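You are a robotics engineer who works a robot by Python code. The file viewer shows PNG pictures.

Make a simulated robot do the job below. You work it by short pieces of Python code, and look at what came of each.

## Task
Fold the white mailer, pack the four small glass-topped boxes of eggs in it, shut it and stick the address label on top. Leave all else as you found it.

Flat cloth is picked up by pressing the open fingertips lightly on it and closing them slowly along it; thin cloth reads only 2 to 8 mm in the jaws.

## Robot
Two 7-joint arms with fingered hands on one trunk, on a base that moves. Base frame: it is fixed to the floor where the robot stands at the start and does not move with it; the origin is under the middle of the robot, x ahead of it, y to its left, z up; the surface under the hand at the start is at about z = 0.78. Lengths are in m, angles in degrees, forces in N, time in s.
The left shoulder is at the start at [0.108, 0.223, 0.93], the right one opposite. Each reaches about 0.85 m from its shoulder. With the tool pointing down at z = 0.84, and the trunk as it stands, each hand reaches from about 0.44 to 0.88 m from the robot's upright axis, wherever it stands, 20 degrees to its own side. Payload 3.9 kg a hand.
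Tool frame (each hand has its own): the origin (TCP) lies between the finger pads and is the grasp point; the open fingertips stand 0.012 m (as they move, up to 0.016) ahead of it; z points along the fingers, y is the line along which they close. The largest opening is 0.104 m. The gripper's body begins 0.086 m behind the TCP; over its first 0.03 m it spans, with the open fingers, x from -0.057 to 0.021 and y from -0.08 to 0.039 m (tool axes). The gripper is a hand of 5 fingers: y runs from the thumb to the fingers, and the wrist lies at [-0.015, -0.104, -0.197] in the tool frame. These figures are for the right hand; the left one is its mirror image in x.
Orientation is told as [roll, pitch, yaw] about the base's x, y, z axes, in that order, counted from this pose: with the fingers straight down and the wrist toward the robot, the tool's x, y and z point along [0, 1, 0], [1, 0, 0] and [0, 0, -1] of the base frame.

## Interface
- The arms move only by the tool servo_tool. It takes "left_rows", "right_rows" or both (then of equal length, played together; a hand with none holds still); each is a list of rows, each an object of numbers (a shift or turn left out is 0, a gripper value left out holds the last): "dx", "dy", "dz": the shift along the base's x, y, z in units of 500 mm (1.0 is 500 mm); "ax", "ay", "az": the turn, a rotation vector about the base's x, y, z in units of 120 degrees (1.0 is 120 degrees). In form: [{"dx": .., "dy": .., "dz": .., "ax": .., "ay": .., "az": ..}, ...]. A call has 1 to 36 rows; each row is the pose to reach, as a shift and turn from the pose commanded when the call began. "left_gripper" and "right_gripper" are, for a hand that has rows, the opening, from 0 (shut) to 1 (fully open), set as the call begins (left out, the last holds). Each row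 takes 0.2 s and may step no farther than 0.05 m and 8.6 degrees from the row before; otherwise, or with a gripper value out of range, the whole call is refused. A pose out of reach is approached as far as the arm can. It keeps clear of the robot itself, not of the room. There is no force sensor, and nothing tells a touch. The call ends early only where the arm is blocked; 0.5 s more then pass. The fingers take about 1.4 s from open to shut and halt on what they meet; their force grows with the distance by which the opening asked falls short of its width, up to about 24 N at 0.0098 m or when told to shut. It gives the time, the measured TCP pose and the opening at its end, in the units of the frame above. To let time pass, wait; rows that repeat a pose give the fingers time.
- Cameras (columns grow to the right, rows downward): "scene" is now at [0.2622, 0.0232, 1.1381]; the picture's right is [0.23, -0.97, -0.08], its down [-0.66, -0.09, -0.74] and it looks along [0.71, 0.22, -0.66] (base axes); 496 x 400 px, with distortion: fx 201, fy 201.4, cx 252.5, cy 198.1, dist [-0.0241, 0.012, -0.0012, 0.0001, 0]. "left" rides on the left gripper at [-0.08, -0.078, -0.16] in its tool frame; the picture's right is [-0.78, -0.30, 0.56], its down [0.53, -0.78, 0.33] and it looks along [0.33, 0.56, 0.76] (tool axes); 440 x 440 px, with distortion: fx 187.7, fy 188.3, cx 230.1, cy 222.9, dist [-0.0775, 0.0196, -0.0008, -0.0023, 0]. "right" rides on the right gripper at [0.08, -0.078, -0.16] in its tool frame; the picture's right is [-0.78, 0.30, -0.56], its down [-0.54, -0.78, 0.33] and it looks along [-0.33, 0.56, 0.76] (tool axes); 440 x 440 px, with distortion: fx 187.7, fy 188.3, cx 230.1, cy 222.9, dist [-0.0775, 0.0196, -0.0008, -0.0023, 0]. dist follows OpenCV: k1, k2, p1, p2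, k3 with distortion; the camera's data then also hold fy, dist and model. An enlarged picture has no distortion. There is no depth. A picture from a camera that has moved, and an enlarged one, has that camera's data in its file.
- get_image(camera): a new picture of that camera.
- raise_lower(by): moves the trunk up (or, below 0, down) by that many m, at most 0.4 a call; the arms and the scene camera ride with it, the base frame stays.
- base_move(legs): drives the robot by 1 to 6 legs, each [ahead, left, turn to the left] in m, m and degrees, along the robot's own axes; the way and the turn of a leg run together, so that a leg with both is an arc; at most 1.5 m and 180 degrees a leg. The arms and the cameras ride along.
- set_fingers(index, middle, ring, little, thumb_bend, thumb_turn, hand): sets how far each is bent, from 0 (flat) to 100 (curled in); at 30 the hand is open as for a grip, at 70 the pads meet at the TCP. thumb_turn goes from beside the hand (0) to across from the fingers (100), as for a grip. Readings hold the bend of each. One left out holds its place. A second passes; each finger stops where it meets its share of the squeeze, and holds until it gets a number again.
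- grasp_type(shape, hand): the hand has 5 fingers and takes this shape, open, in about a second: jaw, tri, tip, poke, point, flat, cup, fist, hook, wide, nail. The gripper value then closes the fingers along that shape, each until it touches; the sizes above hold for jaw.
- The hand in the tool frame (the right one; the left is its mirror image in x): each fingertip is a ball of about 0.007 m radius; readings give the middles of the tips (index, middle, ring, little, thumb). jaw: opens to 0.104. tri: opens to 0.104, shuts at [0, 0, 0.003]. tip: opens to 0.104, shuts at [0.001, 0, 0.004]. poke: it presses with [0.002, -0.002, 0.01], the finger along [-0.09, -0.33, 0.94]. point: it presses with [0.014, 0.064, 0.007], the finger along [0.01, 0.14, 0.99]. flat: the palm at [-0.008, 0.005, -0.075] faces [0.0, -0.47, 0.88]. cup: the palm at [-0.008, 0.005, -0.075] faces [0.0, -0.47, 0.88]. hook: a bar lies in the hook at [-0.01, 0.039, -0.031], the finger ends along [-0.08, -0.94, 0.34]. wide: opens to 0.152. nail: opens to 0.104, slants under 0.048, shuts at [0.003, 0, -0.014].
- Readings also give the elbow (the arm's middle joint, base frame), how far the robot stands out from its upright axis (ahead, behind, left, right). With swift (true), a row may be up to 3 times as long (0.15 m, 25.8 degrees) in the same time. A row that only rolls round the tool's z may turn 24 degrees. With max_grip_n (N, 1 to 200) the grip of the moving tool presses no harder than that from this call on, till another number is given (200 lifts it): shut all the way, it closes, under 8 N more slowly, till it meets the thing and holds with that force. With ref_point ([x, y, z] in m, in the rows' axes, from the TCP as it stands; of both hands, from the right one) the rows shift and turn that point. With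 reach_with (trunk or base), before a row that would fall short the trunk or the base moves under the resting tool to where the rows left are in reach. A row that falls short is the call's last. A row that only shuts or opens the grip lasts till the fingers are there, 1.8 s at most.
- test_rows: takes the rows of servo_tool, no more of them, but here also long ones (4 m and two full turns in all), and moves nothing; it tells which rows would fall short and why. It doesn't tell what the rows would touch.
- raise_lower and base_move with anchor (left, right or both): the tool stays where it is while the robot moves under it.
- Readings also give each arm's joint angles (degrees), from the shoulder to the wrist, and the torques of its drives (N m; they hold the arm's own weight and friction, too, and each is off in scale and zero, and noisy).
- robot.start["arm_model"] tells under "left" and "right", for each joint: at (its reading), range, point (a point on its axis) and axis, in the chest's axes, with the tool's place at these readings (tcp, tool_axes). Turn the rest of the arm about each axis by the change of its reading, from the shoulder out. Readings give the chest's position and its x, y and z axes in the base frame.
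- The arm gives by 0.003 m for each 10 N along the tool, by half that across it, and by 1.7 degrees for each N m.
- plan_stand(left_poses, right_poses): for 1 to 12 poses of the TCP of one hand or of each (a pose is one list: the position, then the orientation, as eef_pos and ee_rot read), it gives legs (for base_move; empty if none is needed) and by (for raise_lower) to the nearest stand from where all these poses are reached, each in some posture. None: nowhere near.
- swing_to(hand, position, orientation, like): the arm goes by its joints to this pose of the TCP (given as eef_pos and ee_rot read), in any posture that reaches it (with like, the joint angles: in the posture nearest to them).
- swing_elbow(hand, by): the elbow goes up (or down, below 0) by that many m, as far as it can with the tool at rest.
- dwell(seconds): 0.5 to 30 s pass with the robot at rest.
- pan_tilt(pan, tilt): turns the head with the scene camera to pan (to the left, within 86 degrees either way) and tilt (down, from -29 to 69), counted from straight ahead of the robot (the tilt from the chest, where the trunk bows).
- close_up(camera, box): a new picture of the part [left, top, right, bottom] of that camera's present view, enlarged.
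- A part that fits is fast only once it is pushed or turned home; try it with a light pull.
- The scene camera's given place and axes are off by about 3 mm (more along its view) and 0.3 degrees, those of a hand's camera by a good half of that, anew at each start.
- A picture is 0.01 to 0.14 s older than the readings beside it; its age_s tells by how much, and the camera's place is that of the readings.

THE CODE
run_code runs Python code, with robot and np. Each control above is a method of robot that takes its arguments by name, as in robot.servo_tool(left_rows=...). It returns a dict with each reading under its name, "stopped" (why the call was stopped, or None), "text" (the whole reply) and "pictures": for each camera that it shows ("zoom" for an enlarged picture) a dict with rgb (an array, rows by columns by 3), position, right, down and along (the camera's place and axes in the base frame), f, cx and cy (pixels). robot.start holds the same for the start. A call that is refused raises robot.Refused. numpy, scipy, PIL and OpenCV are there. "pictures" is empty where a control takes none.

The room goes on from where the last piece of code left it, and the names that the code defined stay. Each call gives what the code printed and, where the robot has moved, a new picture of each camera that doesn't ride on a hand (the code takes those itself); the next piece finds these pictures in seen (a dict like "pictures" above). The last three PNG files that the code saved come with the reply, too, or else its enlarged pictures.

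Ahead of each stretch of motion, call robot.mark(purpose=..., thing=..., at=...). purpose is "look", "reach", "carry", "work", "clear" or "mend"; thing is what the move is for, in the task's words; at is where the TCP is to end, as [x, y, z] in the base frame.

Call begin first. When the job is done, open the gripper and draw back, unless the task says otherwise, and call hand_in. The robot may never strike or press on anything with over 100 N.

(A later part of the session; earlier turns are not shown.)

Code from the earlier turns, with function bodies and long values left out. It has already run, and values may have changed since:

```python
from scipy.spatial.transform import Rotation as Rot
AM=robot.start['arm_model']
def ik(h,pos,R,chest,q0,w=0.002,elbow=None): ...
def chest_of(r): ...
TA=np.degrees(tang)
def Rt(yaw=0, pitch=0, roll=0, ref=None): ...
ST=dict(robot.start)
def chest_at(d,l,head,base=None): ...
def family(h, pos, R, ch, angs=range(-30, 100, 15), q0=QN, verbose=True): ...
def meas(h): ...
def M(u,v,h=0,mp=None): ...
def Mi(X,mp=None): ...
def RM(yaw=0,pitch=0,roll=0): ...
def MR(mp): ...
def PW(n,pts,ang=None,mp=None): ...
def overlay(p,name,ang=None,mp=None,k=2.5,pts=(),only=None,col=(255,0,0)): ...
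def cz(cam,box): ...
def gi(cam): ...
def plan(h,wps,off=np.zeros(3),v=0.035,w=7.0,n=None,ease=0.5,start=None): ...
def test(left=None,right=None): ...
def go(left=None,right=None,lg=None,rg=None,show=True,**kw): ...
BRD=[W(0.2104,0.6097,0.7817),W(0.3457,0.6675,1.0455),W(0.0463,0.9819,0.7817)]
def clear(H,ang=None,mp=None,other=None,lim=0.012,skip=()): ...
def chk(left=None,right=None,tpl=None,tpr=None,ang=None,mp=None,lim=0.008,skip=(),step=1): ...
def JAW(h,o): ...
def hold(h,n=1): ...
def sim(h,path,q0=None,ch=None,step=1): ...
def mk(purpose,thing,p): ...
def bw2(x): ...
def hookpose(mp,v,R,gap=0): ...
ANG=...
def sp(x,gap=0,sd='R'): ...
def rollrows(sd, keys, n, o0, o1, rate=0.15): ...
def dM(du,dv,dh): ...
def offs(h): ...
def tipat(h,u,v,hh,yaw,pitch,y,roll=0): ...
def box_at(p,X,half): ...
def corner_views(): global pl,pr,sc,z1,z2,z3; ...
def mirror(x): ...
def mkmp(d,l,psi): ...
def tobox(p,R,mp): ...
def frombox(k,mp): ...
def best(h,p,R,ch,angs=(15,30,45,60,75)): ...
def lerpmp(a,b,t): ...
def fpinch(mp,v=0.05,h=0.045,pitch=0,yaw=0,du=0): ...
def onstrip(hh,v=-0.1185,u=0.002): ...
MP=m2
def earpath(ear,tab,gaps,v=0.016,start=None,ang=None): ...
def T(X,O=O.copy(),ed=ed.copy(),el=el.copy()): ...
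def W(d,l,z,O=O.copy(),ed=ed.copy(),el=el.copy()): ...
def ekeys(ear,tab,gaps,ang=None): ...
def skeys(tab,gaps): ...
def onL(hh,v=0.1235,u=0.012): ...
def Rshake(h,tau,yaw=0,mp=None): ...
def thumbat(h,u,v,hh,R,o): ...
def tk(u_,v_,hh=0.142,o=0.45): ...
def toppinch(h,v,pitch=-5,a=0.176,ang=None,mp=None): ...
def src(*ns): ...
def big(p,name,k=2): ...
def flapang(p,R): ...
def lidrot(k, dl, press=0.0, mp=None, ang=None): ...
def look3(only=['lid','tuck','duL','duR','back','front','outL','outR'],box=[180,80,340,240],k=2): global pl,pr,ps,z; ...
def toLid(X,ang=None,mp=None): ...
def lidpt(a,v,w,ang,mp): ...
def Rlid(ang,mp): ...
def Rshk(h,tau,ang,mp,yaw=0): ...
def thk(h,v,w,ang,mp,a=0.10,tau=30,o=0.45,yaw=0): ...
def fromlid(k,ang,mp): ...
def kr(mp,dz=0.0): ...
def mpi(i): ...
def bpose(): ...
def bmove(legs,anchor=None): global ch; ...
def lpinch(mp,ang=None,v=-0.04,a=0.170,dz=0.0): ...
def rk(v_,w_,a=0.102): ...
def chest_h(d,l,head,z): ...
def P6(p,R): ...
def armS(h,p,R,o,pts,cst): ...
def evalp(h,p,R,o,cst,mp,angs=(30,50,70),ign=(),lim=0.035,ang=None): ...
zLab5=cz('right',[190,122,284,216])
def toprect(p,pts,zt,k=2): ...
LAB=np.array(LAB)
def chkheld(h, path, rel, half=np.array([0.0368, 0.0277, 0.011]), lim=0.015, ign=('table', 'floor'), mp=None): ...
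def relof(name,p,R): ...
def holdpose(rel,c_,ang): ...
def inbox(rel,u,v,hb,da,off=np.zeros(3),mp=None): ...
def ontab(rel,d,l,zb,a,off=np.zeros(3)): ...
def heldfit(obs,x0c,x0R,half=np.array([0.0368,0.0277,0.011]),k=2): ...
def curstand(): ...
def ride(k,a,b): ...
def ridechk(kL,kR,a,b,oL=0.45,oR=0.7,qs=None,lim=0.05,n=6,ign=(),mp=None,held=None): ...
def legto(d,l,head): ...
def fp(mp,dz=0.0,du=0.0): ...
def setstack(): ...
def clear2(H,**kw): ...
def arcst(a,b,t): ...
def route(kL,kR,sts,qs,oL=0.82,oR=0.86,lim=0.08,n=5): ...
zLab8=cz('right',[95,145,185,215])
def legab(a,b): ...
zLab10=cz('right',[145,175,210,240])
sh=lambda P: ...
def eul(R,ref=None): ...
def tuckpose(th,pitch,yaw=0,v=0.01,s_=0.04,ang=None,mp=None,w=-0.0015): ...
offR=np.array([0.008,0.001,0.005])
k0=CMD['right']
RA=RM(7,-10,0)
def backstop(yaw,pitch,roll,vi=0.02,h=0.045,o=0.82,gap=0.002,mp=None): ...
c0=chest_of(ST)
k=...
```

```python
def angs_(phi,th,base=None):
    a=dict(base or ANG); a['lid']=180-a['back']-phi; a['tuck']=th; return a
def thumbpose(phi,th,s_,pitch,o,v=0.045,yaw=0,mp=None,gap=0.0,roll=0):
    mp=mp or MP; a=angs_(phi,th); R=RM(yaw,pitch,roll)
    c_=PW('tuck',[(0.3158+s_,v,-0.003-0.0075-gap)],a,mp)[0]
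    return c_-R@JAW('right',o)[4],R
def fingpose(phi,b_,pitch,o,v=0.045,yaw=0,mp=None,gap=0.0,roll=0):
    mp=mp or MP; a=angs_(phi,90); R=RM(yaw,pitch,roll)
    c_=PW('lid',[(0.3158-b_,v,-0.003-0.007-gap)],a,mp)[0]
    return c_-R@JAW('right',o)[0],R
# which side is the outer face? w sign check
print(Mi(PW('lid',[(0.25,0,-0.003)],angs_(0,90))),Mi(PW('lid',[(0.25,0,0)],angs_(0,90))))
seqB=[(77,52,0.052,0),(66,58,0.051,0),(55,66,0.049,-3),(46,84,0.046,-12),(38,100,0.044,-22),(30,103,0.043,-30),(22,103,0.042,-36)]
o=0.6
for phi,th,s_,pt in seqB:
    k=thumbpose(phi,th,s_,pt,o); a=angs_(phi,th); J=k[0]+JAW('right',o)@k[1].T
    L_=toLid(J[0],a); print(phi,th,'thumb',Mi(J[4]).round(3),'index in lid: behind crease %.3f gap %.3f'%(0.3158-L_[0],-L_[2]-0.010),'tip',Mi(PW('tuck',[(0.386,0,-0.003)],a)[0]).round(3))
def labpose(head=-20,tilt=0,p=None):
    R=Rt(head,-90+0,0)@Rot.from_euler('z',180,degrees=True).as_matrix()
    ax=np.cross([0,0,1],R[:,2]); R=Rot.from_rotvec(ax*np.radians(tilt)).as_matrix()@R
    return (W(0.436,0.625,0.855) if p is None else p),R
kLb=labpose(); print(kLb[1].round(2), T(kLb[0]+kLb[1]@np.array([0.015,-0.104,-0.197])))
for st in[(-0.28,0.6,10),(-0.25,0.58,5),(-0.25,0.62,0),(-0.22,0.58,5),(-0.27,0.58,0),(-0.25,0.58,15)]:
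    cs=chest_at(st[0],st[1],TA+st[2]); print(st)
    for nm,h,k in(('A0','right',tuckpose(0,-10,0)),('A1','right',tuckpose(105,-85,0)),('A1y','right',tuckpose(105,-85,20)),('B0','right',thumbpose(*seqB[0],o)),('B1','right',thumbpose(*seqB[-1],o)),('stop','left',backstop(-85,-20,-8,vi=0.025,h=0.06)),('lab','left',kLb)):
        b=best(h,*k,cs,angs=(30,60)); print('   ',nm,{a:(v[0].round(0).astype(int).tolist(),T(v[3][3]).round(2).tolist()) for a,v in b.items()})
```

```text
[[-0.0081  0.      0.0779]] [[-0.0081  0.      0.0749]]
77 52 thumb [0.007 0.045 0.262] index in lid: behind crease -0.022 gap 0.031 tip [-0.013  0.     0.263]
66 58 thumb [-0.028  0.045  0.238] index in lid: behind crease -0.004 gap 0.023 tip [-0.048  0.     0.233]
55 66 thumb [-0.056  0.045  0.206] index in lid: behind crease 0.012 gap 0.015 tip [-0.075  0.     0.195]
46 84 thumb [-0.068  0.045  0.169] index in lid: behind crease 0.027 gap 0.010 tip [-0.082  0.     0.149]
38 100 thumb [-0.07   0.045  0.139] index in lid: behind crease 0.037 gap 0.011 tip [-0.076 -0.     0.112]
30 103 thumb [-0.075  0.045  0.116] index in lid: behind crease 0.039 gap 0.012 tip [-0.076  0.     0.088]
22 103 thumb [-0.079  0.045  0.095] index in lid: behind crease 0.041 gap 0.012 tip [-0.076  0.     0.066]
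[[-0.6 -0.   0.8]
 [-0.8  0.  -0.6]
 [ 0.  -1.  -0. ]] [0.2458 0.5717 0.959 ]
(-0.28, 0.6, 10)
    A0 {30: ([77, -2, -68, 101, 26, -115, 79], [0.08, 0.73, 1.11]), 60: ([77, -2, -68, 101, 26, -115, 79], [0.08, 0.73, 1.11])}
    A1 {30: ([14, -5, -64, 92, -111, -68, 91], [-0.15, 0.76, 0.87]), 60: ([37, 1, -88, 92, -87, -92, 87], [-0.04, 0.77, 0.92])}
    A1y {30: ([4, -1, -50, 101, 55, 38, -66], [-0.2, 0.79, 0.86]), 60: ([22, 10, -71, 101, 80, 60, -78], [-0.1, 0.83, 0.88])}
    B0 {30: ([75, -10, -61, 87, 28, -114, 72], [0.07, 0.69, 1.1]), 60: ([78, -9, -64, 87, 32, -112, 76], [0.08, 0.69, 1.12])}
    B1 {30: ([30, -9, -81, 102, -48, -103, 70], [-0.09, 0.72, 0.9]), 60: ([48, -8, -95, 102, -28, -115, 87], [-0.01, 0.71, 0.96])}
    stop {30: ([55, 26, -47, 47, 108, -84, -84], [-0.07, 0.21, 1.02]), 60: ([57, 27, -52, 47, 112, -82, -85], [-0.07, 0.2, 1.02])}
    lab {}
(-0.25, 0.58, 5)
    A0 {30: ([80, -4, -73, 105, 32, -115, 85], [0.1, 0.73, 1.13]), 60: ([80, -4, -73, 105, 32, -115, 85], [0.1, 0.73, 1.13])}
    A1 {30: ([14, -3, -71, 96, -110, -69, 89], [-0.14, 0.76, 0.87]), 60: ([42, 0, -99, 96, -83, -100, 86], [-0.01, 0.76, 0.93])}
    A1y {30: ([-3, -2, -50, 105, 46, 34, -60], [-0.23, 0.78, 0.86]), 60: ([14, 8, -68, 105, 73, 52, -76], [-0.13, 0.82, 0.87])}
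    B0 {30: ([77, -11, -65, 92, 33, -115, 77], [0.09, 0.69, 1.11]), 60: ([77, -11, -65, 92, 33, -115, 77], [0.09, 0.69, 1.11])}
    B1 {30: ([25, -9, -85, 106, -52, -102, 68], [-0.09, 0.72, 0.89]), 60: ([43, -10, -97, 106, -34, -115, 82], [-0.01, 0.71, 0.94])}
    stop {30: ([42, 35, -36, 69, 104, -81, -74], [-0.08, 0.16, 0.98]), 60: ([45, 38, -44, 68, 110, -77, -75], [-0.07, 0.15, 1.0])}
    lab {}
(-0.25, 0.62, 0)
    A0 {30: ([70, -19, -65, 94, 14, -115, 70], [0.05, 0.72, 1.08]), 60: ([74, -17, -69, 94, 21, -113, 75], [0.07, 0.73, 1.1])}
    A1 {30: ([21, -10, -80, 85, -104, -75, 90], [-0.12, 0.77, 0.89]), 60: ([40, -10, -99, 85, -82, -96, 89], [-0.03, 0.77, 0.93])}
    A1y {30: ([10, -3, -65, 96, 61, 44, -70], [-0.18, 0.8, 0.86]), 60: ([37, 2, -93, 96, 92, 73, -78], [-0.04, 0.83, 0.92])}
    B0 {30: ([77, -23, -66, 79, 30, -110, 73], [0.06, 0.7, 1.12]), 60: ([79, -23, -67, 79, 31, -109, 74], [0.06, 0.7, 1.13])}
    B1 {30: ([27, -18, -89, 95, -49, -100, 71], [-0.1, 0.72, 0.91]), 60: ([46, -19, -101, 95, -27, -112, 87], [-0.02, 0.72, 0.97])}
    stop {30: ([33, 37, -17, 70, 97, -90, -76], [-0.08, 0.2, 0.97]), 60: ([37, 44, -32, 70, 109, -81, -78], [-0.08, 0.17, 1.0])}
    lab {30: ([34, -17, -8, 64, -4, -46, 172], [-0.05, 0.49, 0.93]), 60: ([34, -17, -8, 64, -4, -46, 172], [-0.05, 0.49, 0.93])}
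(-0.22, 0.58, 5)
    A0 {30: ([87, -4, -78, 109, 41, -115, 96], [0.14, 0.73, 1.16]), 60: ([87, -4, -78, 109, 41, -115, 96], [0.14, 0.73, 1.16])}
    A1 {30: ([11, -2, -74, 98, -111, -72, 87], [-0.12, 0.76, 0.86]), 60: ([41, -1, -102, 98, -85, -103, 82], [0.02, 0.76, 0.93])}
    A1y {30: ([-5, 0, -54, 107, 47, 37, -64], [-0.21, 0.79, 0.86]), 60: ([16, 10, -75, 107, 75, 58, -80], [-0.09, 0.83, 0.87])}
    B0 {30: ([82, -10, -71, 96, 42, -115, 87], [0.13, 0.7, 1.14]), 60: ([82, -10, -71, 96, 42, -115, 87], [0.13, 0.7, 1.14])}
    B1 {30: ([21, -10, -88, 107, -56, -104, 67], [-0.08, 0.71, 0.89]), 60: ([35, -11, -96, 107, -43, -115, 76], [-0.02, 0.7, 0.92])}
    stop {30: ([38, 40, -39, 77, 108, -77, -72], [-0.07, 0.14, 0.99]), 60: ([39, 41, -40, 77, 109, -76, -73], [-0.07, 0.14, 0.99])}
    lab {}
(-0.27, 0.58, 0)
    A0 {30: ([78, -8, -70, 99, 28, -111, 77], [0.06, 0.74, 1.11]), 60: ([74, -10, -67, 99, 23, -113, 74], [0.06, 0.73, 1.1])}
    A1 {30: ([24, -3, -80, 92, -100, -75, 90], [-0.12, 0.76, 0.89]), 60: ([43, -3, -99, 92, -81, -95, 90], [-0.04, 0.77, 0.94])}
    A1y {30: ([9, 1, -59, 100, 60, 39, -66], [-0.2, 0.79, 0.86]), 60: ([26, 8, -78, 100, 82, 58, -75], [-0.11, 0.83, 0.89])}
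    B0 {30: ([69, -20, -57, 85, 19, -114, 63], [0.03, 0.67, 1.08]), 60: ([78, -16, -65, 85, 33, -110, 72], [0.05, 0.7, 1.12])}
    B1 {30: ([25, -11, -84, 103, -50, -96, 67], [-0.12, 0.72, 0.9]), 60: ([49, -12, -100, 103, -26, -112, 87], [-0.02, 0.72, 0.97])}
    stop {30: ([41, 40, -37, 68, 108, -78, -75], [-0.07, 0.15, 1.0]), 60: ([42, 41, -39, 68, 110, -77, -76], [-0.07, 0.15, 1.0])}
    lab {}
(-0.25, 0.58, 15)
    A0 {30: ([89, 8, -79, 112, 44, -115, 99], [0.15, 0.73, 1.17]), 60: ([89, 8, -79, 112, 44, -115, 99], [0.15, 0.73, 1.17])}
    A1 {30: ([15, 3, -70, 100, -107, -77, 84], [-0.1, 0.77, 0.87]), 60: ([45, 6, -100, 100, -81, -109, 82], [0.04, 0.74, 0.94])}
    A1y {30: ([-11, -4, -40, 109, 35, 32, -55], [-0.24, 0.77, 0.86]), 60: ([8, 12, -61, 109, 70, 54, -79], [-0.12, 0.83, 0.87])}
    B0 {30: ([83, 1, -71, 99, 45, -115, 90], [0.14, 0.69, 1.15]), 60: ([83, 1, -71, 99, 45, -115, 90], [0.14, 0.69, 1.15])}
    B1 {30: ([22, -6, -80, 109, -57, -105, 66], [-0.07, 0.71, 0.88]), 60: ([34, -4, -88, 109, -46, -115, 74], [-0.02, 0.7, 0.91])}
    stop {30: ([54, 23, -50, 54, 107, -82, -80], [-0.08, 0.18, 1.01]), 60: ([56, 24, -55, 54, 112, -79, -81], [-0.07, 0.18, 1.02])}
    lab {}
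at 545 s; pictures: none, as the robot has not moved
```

```python
def multi(h,k,cs,swv=(0,20,40,60),seeds=None):
    cp,cR=cs; sg_=1 if h=='left' else -1; pos,R=k
    sh=cp+cR@np.array(AM[h]['point'][1]); wr=pos+R@np.array([0.015*sg_,-0.104,-0.197])
    a=wr-sh; D=np.linalg.norm(a); a/=D; out=[]
    if D>0.63: return D,out
    x=(0.328**2-0.303**2+D*D)/(2*D); rr=np.sqrt(max(0.328**2-x*x,0))
    dn=np.array([0,0,-1.]); dn-=a*(a@dn); dn/=np.linalg.norm(dn); ou=np.cross(a,dn); ou*=np.sign(ou@(cR[:,1]*sg_))
    lo,hi=np.array(AM[h]['range']).T
    for an in swv:
        e=sh+a*x+rr*(np.cos(np.radians(an))*dn+np.sin(np.radians(an))*ou)
        for w3 in seeds or [(0,-50,150),(0,-50,-150),(140,50,0),(-140,50,0),(0,-50,0)]:
            q,er,ea,pts=ik(h,pos,R,cs,np.r_[30,an*0.3,-an,70,w3],w=0.0002,elbow=e)
            if er<0.002 and ea<1 and not any(np.abs(q-o_[1]).max()<6 for o_ in out): out.append((an,q,np.minimum(q-lo,hi-q).min(),pts))
    return D,out
for st in[(-0.25,0.58,5),(-0.25,0.62,0),(-0.22,0.56,0),(-0.25,0.56,-8)]:
    cs=chest_at(st[0],st[1],TA+st[2])
    for hd in(-20,-35):
        k=labpose(hd,0); D,o_=multi('left',k,cs); print(st,hd,round(D,2))
        for an,q,mg,pts in o_:
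            if mg>4:
                c_=clear2(armS('left',*k,0.3,pts,cs),ang=angs_(0,85),lim=0.04); c_={x:y for x,y in c_.items() if not x.startswith('printer')}
                print('    ',an,q.round(0),int(mg),T(pts[3]).round(2),sorted(c_.items(),key=lambda kv:kv[1])[:3])
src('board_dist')
```

```text
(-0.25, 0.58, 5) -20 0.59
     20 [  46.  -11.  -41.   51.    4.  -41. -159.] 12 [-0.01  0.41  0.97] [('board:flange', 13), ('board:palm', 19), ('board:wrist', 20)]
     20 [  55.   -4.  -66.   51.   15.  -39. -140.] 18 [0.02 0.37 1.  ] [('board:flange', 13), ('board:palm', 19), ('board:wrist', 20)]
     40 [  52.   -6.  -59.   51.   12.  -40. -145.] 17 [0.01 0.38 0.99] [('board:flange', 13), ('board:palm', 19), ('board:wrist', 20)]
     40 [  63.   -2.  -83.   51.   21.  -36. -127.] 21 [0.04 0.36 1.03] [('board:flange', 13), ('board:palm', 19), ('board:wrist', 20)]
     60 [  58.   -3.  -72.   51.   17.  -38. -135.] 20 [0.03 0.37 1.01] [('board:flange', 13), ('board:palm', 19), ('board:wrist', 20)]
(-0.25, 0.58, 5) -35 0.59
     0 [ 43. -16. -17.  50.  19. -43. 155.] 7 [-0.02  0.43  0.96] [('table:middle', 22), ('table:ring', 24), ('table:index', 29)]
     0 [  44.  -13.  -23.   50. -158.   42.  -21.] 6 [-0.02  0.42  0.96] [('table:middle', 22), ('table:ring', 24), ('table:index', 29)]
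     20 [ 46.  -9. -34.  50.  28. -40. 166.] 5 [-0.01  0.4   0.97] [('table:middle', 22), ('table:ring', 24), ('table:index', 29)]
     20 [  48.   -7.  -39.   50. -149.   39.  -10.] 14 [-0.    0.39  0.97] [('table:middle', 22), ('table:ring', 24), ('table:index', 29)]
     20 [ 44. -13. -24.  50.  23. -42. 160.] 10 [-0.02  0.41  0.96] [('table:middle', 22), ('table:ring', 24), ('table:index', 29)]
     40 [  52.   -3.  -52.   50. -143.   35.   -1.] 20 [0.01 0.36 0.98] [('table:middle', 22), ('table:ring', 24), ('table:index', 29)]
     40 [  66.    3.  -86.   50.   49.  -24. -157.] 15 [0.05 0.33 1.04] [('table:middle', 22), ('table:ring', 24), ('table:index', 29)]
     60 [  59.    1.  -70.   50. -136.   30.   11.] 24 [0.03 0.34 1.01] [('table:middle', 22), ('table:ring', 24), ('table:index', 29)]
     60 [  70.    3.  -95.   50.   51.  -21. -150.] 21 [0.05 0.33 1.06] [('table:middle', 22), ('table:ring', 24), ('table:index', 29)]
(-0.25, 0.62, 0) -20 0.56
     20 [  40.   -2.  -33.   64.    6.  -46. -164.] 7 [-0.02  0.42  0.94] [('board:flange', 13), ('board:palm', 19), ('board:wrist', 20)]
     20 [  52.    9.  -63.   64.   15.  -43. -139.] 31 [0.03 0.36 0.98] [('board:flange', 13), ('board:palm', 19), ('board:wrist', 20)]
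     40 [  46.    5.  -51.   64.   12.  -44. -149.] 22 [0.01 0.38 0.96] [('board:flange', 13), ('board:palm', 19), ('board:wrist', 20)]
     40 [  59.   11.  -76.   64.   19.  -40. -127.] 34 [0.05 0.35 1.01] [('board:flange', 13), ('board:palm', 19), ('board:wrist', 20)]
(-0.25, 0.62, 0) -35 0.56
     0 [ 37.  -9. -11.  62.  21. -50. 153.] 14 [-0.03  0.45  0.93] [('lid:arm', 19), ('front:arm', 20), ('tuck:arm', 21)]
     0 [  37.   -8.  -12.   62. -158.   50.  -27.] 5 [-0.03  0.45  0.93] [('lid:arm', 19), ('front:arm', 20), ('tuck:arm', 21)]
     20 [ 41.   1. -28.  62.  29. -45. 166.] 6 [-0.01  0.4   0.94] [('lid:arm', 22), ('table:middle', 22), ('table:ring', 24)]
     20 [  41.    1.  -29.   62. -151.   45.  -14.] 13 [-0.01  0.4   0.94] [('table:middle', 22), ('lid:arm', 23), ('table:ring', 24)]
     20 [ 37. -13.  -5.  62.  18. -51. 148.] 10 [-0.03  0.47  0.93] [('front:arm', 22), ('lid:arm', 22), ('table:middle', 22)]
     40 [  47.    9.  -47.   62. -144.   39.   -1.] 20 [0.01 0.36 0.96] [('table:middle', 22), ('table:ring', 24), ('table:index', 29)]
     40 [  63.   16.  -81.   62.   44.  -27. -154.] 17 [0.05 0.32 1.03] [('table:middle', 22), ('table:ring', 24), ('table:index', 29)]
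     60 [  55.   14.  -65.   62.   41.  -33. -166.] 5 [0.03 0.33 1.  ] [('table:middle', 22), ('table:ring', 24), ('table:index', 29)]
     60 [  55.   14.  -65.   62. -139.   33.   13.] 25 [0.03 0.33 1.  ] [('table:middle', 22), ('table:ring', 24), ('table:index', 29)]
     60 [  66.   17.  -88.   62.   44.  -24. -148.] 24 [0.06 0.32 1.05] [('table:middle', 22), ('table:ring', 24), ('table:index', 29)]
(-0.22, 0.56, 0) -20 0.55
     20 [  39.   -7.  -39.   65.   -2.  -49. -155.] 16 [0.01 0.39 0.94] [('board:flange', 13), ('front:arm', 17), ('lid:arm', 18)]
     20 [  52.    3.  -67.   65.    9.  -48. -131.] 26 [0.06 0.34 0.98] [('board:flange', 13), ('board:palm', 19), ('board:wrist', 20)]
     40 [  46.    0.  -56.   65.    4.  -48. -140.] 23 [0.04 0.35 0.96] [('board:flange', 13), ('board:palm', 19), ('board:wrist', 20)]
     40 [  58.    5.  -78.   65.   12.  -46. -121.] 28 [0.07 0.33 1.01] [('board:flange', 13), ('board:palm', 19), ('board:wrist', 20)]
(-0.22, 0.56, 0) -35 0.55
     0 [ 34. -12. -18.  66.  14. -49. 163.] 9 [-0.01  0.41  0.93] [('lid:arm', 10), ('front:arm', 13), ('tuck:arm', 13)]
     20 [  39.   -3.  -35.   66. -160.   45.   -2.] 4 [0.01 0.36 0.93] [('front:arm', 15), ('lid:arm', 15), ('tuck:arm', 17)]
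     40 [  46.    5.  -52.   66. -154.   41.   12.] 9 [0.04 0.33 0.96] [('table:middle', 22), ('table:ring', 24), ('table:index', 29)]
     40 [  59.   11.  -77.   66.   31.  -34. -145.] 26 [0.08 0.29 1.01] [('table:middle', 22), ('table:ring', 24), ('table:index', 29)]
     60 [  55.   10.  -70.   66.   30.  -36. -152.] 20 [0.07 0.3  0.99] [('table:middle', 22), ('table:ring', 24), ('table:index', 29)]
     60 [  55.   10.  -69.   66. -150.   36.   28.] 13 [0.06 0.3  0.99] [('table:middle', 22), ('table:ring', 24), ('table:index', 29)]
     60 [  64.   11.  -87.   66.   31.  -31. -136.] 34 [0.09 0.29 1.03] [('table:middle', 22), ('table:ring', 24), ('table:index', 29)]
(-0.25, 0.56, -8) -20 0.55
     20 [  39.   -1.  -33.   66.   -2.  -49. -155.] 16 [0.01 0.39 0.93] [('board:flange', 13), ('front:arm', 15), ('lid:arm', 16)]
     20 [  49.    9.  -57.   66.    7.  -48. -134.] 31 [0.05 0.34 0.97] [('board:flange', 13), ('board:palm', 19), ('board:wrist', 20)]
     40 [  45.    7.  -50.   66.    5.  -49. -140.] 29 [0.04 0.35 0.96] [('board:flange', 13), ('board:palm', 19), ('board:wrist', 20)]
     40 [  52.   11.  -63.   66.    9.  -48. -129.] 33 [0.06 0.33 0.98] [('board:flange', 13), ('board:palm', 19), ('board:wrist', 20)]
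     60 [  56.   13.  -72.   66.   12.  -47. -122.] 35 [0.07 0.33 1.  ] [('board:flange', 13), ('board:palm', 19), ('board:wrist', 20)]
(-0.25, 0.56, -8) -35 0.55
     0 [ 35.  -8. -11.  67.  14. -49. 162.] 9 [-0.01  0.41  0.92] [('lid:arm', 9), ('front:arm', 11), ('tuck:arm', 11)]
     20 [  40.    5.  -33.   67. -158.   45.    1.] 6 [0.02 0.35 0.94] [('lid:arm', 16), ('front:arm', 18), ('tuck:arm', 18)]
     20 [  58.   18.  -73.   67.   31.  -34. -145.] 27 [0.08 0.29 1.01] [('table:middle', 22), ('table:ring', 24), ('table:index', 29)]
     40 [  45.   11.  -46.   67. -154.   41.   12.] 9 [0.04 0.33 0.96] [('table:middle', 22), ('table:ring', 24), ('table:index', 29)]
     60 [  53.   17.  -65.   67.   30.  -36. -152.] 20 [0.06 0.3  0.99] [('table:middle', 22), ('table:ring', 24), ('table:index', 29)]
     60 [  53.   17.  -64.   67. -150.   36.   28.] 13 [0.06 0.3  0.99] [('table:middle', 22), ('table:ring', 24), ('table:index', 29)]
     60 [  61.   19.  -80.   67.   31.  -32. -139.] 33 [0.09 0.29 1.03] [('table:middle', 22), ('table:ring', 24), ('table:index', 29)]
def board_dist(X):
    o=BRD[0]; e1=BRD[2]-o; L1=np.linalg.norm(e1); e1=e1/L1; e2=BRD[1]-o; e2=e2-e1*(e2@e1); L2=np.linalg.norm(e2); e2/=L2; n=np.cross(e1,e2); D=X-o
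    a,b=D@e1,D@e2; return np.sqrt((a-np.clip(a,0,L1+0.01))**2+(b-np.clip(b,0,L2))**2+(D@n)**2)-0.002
at 545 s; pictures: none, as the robot has not moved
```

```python
offL=np.array([0.008,-0.0035,0.0])
kAside=(M(-0.02,0.19,0.21),RM(-60,-8,0))
pL=plan('left',[(M(-0.025,0.175,0.30),RM(-25,-10,0)),kAside],v=0.03,w=7)
print(len(pL)); pL=hold('left',1)+pL
wps=[(k0[0]+dM(0,0,0.04),k0[1]),(k0[0]+dM(-0.012,-0.008,0.085),RM(3,-3,5)),(M(-0.035,0.04,0.19)+offR,RM(5,-8,2)),(M(-0.045,0.02,0.285)+offR,RA),(M(-0.03,0.015,0.32)+offR,RA),(M(0.005,0.012,0.333)+offR,RA),(M(0.028,0.012,0.325)+offR,RA)]
pR=hold('right',2)+plan('right',wps,v=0.035)
chk(left=[(p-offL,R) for p,R in pL],right=[(p-offR,R) for p,R in pR],tpl=JAW('left',0.82),tpr=JAW('right',0.82),lim=0.03,skip=('floor',),step=1)
qL=sim('left',pL,step=3)
test(left=pL,right=pR)
```

```text
10
0 {'R': {'front:thumb': 16, 'front:thumbT': 16, 'back:middle': 26, 'back:ring': 29, 'beL:index': 29, 'beL:indexT': 29, 'duL:palm': 27, 'stL:palm': 28, 'stL:index': 29, 'stL:thumb': 29, 'inL:palm': 26, 'inL:index': 22, 'inL:indexT': 22, 'inL:thumb': 26, 'inL:thumbT': 30, 'table:index': 17, 'table:indexT': 6, 'table:middle': 15, 'table:middleT': 4, 'table:ring': 17, 'table:ringT': 6, 'table:littleT': 22, 'table:thumb': 15, 'table:thumbT': 3, 'blue:middle': 30, 'blue:middleT': 29, 'blue:ring': 19, 'blue:ringT': 19, 'blue:little': 15, 'blue:littleT': 15, 'red:palm': 23, 'red:middle': 23, 'red:ring': 12, 'red:ringT': 22, 'red:little': 7, 'red:littleT': 15, 'red:thumb': 25, 'yellow:index': 5, 'yellow:indexT': 6, 'yellow:middle': 9, 'yellow:middleT': 7, 'yellow:ring': 9, 'yellow:ringT': 8, 'yellow:little': 13, 'yellow:littleT': 10, 'yellow:thumb': 4, 'yellow:thumbT': 5}}
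1 {'R': {'front:thumb': 16, 'front:thumbT': 16, 'back:middle': 26, 'back:ring': 29, 'beL:index': 29, 'beL:indexT': 29, 'duL:palm': 27, 'stL:palm': 28, 'stL:index': 29, 'stL:thumb': 29, 'inL:palm': 26, 'inL:index': 22, 'inL:indexT': 22, 'inL:thumb': 26, 'inL:thumbT': 30, 'table:index': 17, 'table:indexT': 6, 'table:middle': 15, 'table:middleT': 4, 'table:ring': 17, 'table:ringT': 6, 'table:littleT': 22, 'table:thumb': 15, 'table:thumbT': 3, 'blue:middle': 30, 'blue:middleT': 29, 'blue:ring': 19, 'blue:ringT': 19, 'blue:little': 15, 'blue:littleT': 15, 'red:palm': 23, 'red:middle': 23, 'red:ring': 12, 'red:ringT': 22, 'red:little': 7, 'red:littleT': 15, 'red:thumb': 25, 'yellow:index': 5, 'yellow:indexT': 6, 'yellow:middle': 9, 'yellow:middleT': 7, 'yellow:ring': 9, 'yellow:ringT': 8, 'yellow:little': 13, 'yellow:littleT': 10, 'yellow:thumb': 4, 'yellow:thumbT': 5}}
2 {'R': {'front:thumb': 18, 'front:thumbT': 17, 'back:middle': 27, 'back:ring': 30, 'lid:middle': 29, 'beL:index': 29, 'beL:indexT': 29, 'duL:palm': 23, 'duL:index': 26, 'stL:index': 28, 'stL:thumb': 29, 'inL:index': 22, 'inL:indexT': 22, 'inL:thumb': 27, 'inL:thumbT': 30, 'table:indexT': 24, 'table:middleT': 22, 'table:ringT': 24, 'table:thumbT': 21, 'blue:middleT': 30, 'blue:ring': 24, 'blue:ringT': 20, 'blue:little': 29, 'blue:littleT': 23, 'red:middle': 29, 'red:middleT': 29, 'red:ring': 19, 'red:ringT': 19, 'red:little': 13, 'red:littleT': 15, 'yellow:index': 13, 'yellow:indexT': 7, 'yellow:middle': 15, 'yellow:middleT': 7, 'yellow:ring': 16, 'yellow:ringT': 9, 'yellow:little': 27, 'yellow:littleT': 20, 'yellow:thumb': 11, 'yellow:thumbT': 6}}
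3 {'R': {'front:thumb': 17, 'front:thumbT': 16, 'lid:middle': 24, 'lid:ring': 27, 'duL:palm': 23, 'duL:index': 23, 'stL:index': 26, 'stL:indexT': 29, 'inL:index': 23, 'inL:indexT': 23, 'red:middleT': 30, 'red:ringT': 22}}
4 {'R': {'front:thumb': 25, 'front:thumbT': 16, 'lid:middle': 26, 'lid:ring': 28, 'duL:palm': 27, 'duL:index': 26, 'duL:indexT': 27}}
5 {'R': {'lid:middle': 24, 'lid:ring': 26}}
6 {'R': {'lid:middle': 22, 'lid:ring': 24, 'tuck:middle': 28, 'tuck:ring': 30}}
7 {'R': {'lid:middle': 24, 'lid:ring': 25, 'lid:littleT': 29, 'tuck:middle': 21, 'tuck:ring': 22, 'tuck:little': 29, 'tuck:littleT': 29}}
8 {'R': {'lid:ringT': 29, 'tuck:index': 27, 'tuck:middle': 17, 'tuck:middleT': 29, 'tuck:ring': 18, 'tuck:ringT': 26, 'tuck:little': 25, 'tuck:littleT': 24}}
9 {'R': {'tuck:index': 24, 'tuck:indexT': 26, 'tuck:middle': 15, 'tuck:middleT': 24, 'tuck:ring': 16, 'tuck:ringT': 21, 'tuck:little': 21, 'tuck:littleT': 20}}
10 {'R': {'tuck:index': 22, 'tuck:indexT': 18, 'tuck:middle': 18, 'tuck:middleT': 15, 'tuck:ring': 19, 'tuck:ringT': 14, 'tuck:littleT': 26}}
11 {'R': {'tuck:indexT': 23, 'tuck:middleT': 23, 'tuck:ringT': 26}}
end q {'left': array([ 71.,  58., -61.,  81., 113., -71., -54.]), 'right': array([ 94.,  -2., -74.,  80.,  42., -97.,  74.])}
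0 [ 93.  58. -64. 112.  68. -78.  42.] [-0.28  0.14  1.2 ] 
3 [ 85.  64. -64. 107.  80. -64.  16.] [-0.31  0.12  1.17] 
6 [ 77.  64. -62.  96.  99. -61. -19.] [-0.32  0.13  1.15] 
9 [ 72.  58. -60.  82. 111. -70. -49.] [-0.29  0.14  1.13] 
10 [ 72.  56. -60.  79. 112. -72. -54.] [-0.28  0.14  1.13] 
min elbow l 0.123
every row is in reach
left fingertips at the last pose, as now bent (base frame): [[0.521, 0.296, 0.995], [0.537, 0.302, 0.995], [0.552, 0.307, 0.999], [0.567, 0.313, 1.015], [0.495, 0.393, 0.984]]
right fingertips at the last pose, as now bent (base frame): [[0.569, 0.162, 1.111], [0.568, 0.146, 1.111], [0.566, 0.128, 1.115], [0.561, 0.114, 1.127], [0.487, 0.163, 1.099]]
at 545 s; pictures: scene
```

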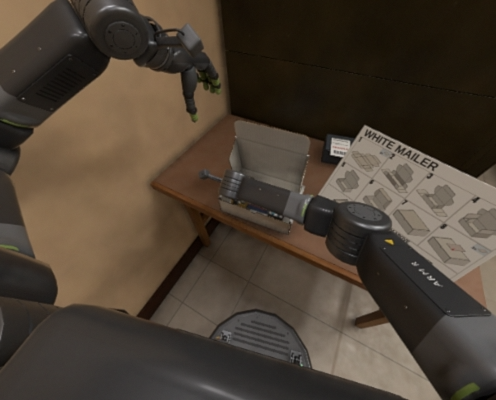

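```python
pR1=hold('right',2)+plan('right',wps[:3],v=0.035)
mk('clear','yellow box of eggs',pR1[-1][0])
r=go(right=pR1,rg=0.82,max_grip_n=200)
ps=gi('scene'); pr=gi('right'); pl=gi('left')
z=cz('scene',box_at(ps,M(0.02,0,0.1),65)); big(z,'a.png',2); big(pr,'b.png',2); big(pl,'c.png',2)
```

```text
left T [0.0722 0.3101 1.1545] err mm [-7.4  3.5 -0.5] deg [-0.1  1.   0.2] w 0.0857 elb [-0.28  0.14  1.2 ] q [ 94  58 -64 113  69 -80  42]
right T [0.076  0.4088 0.9711] err mm [-10.3  -0.4  -7.5] deg [-0.1  0.7  0.2] w 0.0838 elb [0.02 0.75 1.14] q [ 84  -4 -87  87  38 -95  93]
t 548.5
at 548 s; pictures: scene, a.png, b.png, c.png
```

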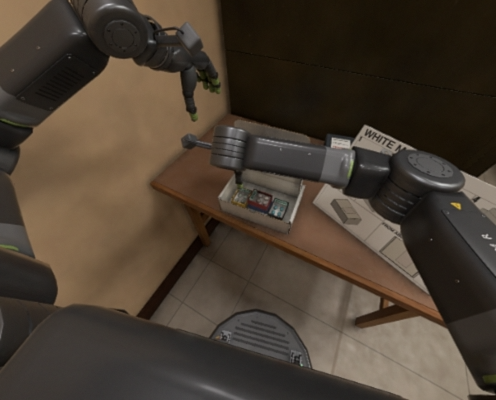

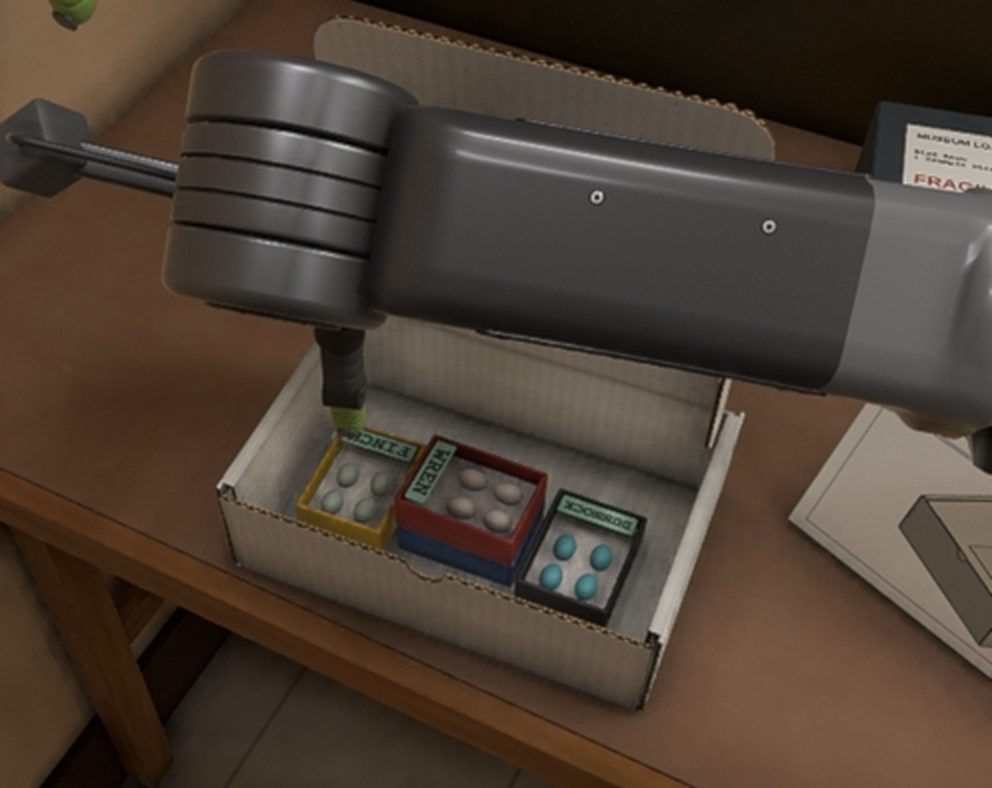

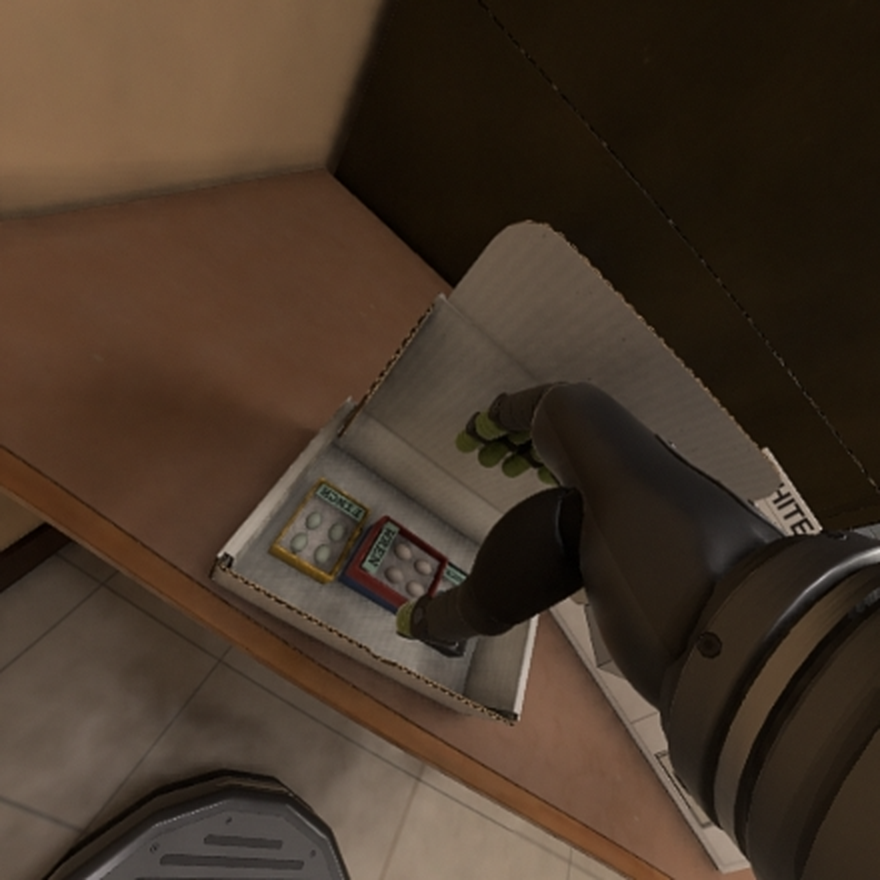

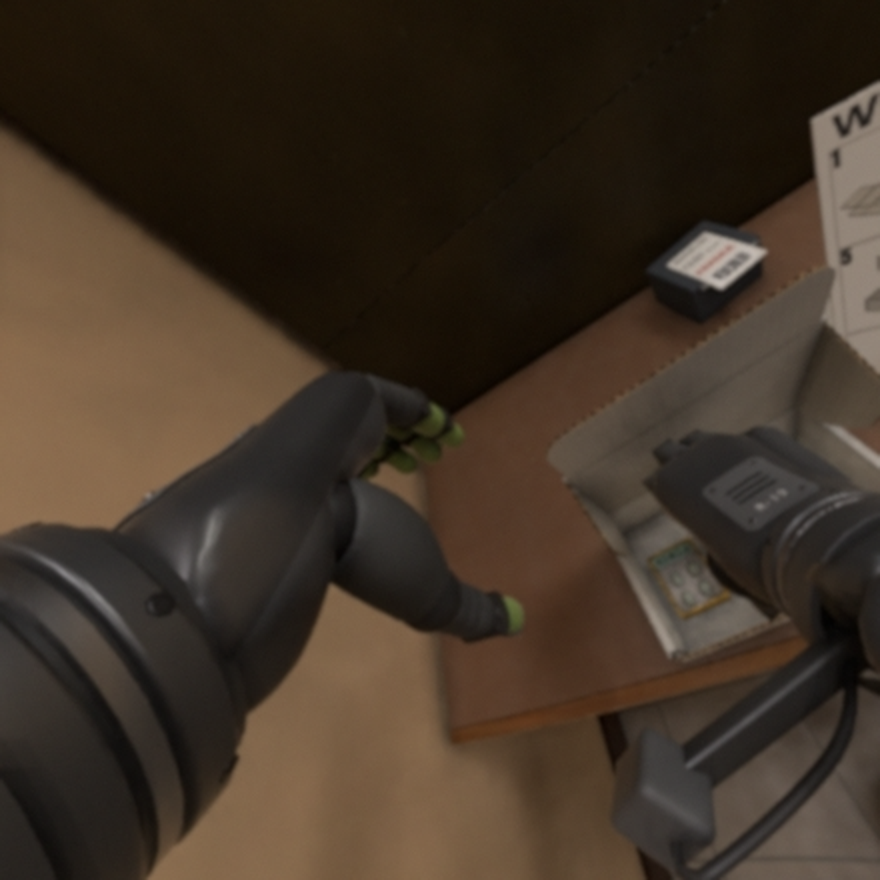

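```python
offR=np.array([0.010,0.0005,0.007])
kAside=(M(-0.0,0.20,0.21),RM(-60,-8,0))
pL=plan('left',[(M(0.0,0.20,0.33),RM(-18,-10,0)),kAside],v=0.03,w=7)
wps2=[(M(-0.045,0.01,0.285)+offR,RA),(M(-0.03,0.008,0.32)+offR,RA),(M(0.005,0.01,0.333)+offR,RA),(M(0.030,0.012,0.322)+offR,RA)]
pR=plan('right',wps2,n=len(pL))
chk(left=[(p-offL,R) for p,R in pL],right=[(p-offR,R) for p,R in pR],tpl=JAW('left',0.82),tpr=JAW('right',0.7),lim=0.035,skip=('floor','lid','tuck'),step=1)
test(left=pL,right=pR); print(len(pL))
```

```text
9 {'L': {'duL:indexT': 33}}
end q {'left': array([ 72.,  54., -59.,  74., 111., -74., -56.]), 'right': array([ 97.,  -1., -78.,  79.,  46., -94.,  76.])}
every row is in reach
left fingertips at the last pose, as now bent (base frame): [[0.542, 0.301, 0.995], [0.558, 0.308, 0.995], [0.574, 0.312, 0.999], [0.589, 0.318, 1.015], [0.516, 0.398, 0.984]]
right fingertips at the last pose, as now bent (base frame): [[0.581, 0.16, 1.112], [0.581, 0.143, 1.112], [0.58, 0.127, 1.116], [0.575, 0.112, 1.131], [0.482, 0.163, 1.097]]
10
at 548 s; pictures: scene
```

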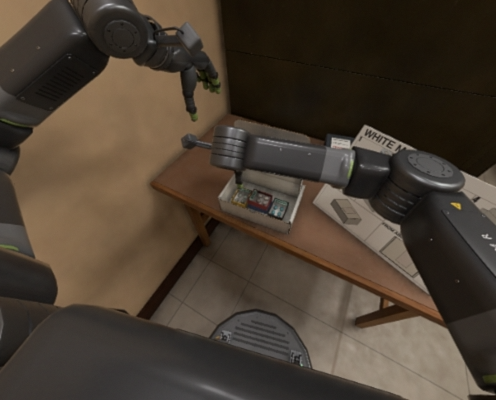

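```python
kA=tuckpose(0,-10,0,v=0.012,s_=0.042); pA=kA[0]+offR
pR=plan('right',wps2[:3]+[(M(0.029,0.012,0.318)+offR,RA),(pA,RA)],v=0.026)
print(len(pR)); chk(left=[(p-offL,R) for p,R in pL],right=[(p-offR,R) for p,R in pR],tpl=JAW('left',0.82),tpr=JAW('right',0.5),lim=0.014,skip=('floor',),step=1)
mk('reach','tuck flap of the mailer',pA)
r=go(left=pL,right=pR,rg=0.5)
ps=gi('scene'); pr=gi('right'); pl=gi('left')
z=cz('scene',box_at(ps,M(0.02,0,0.13),65)); overlay(z,'a.png',k=2,only=['lid','tuck','duL','duR','front']); overlay(pr,'b.png',k=2,only=['lid','tuck']); overlay(pl,'c.png',k=2,only=['lid','tuck','duL'])
print(Mi(meas('right')[0]),Mi(kA[0]))
```

```text
11
end q {'left': array([ 72.,  54., -59.,  74., 111., -74., -56.]), 'right': array([ 92.,  -0., -81.,  79.,  42., -90.,  78.])}
left T [0.0923 0.2445 0.9913] err mm [-6.6  3.9 -2.3] deg [0.7 0.3 0.3] w 0.0857 elb [-0.27  0.14  1.13] q [ 74  55 -61  74 112 -74 -55]
right T [0.1574 0.4299 1.057 ] err mm [-8.9 -0.5 -4.8] deg [ 0.2  0.8 -0.1] w 0.0521 elb [0.03 0.78 1.21] q [ 97   0 -87  79  49 -86  82]
t 551.2 
[0.0419 0.0123 0.2734] [0.0408 0.012  0.2712]
at 551 s; pictures: scene, a.png, b.png, c.png
```

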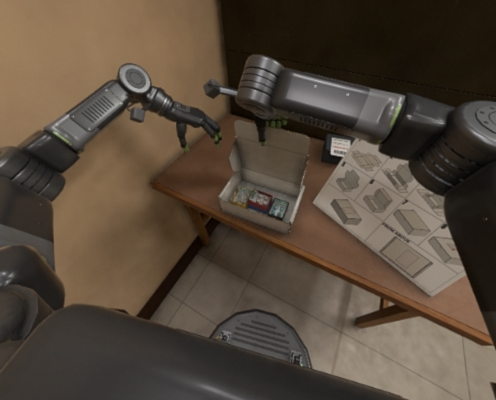

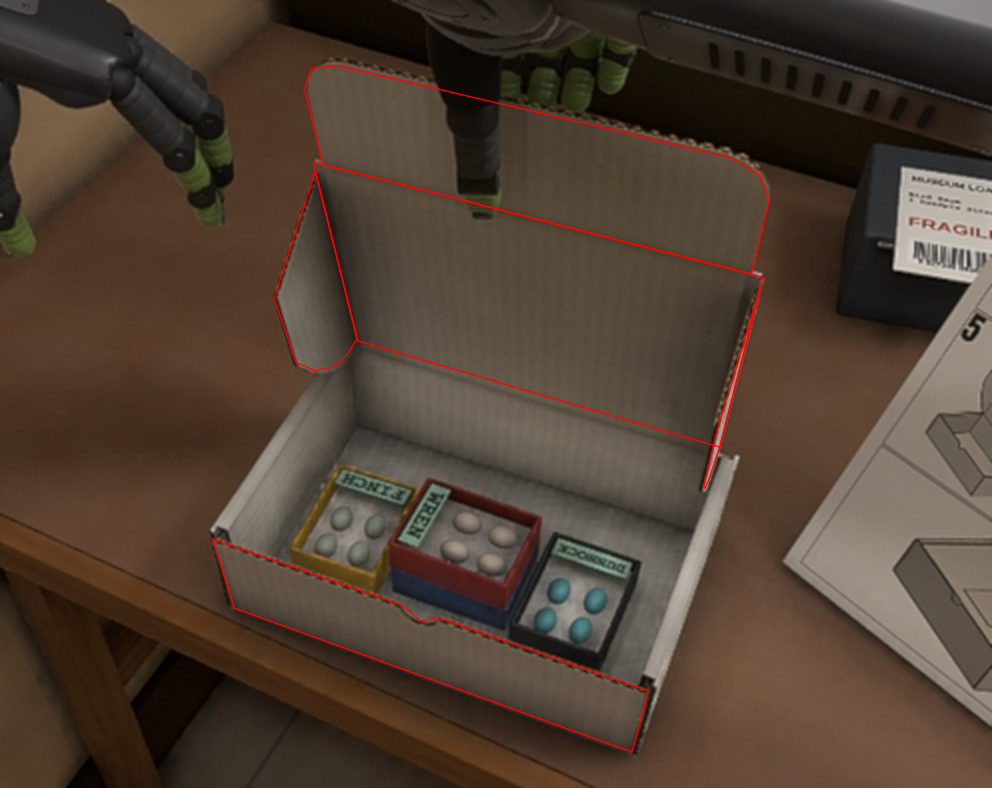

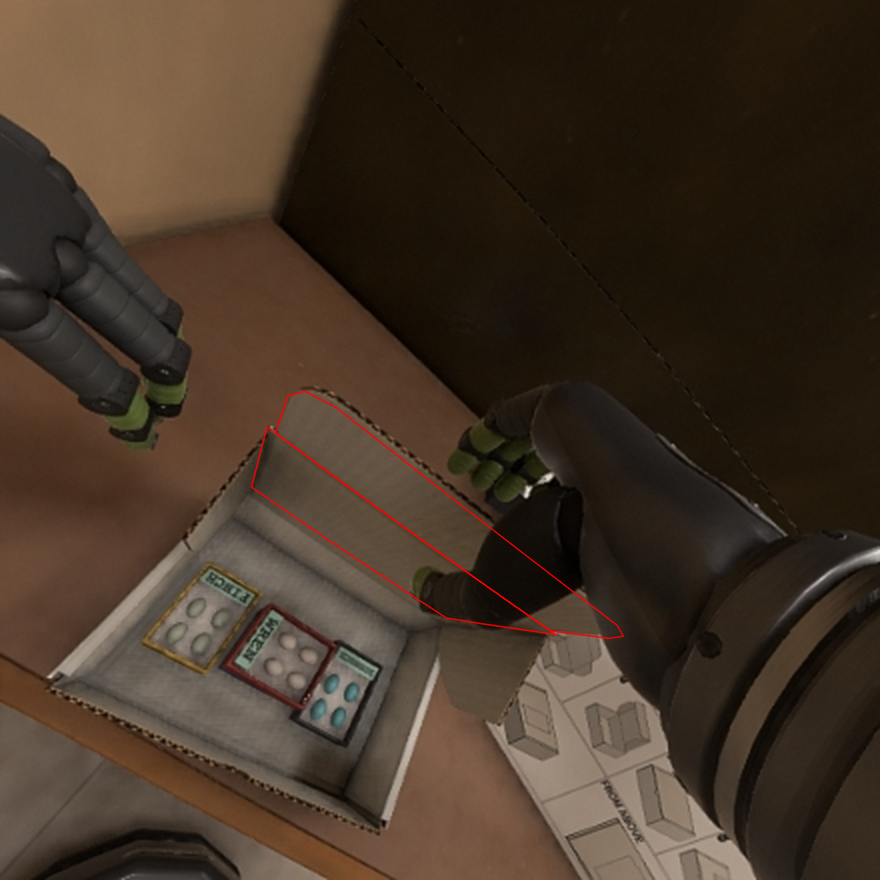

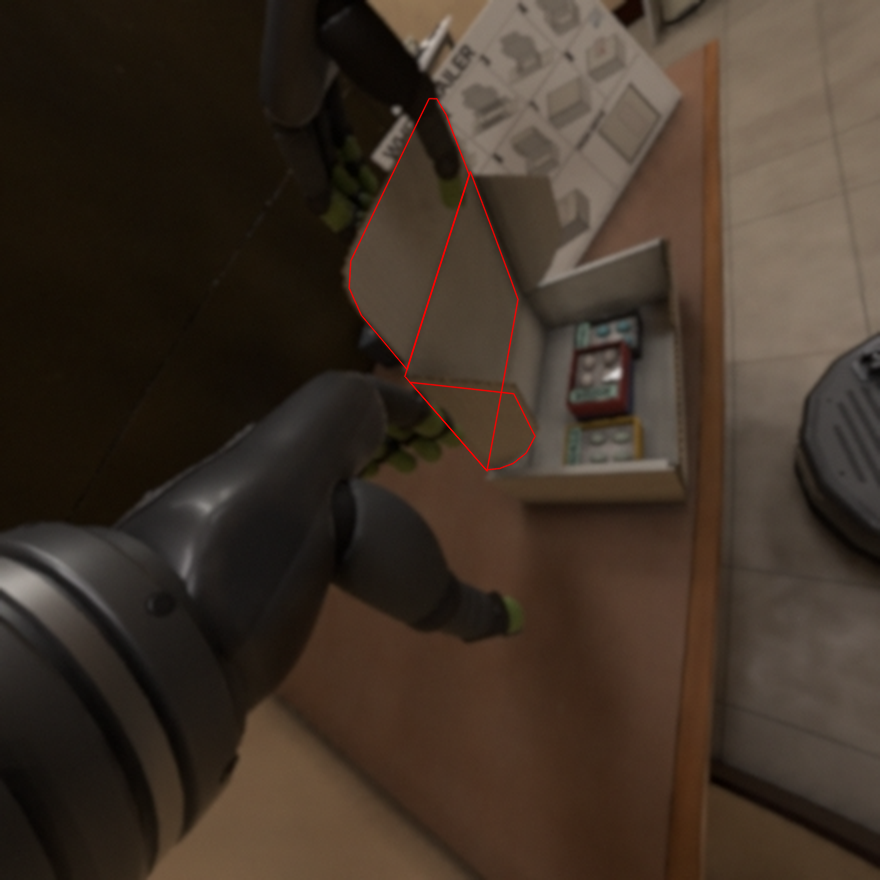

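```python
axv=MR(MP)@np.array([0,1.,0])
def RAp(pitch): return Rot.from_rotvec(axv*np.radians(pitch+10)).as_matrix()@RA
print(eul(RAp(-55)))
def Apose(th,pitch,s_=0.043,lid=16.2,off=None):
    a=dict(ANG); a['lid']=lid; a['tuck']=th
    return PW('tuck',[(0.3158+s_,0.012,-0.0015)],a,MP)[0]+(offR if off is None else off),RAp(pitch)
offR=np.array([0.009,0.0005,0.005])
mk('work','tuck flap of the mailer',Apose(28,-55)[0])
r=go(right=hold('right',1),rg=0.0,show=False); print(ST['right_grip_width'])
pth=plan('right',[Apose(6,-36),Apose(28,-55)],v=0.02,w=6)
r=go(right=pth)
def shot(th=None,lid=None,only=('lid','tuck','duL','duR','front'),c=(0.0,0,0.13)):
    global ps,pr,pl,z
    ps=gi('scene'); pr=gi('right'); pl=gi('left'); a=dict(ANG)
    if th is not None: a['tuck']=th
    if lid is not None: a['lid']=lid
    z=cz('scene',box_at(ps,M(*c),65)); overlay(z,'a.png',ang=a,k=2,only=only); overlay(pr,'b.png',ang=a,k=2,only=only); overlay(pl,'c.png',ang=a,k=2,only=only)
shot(28)
```

```text
[ 11.9 -54.5  -8.5]
0.0
left T [0.0925 0.2445 0.9912] err mm [-6.4  3.8 -2.4] deg [0.8 0.4 0.3] w 0.0857 elb [-0.27  0.15  1.13] q [ 74  55 -61  75 112 -74 -55]
right T [0.1374 0.4318 1.0474] err mm [-9.1 -0.5 -4.5] deg [-0.2  1.3 -0.2] w 0.0 elb [0.02 0.76 1.16] q [  88   -3 -105   95   -2 -104   99]
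t 556.3
at 556 s; pictures: scene, a.png, b.png, c.png
```

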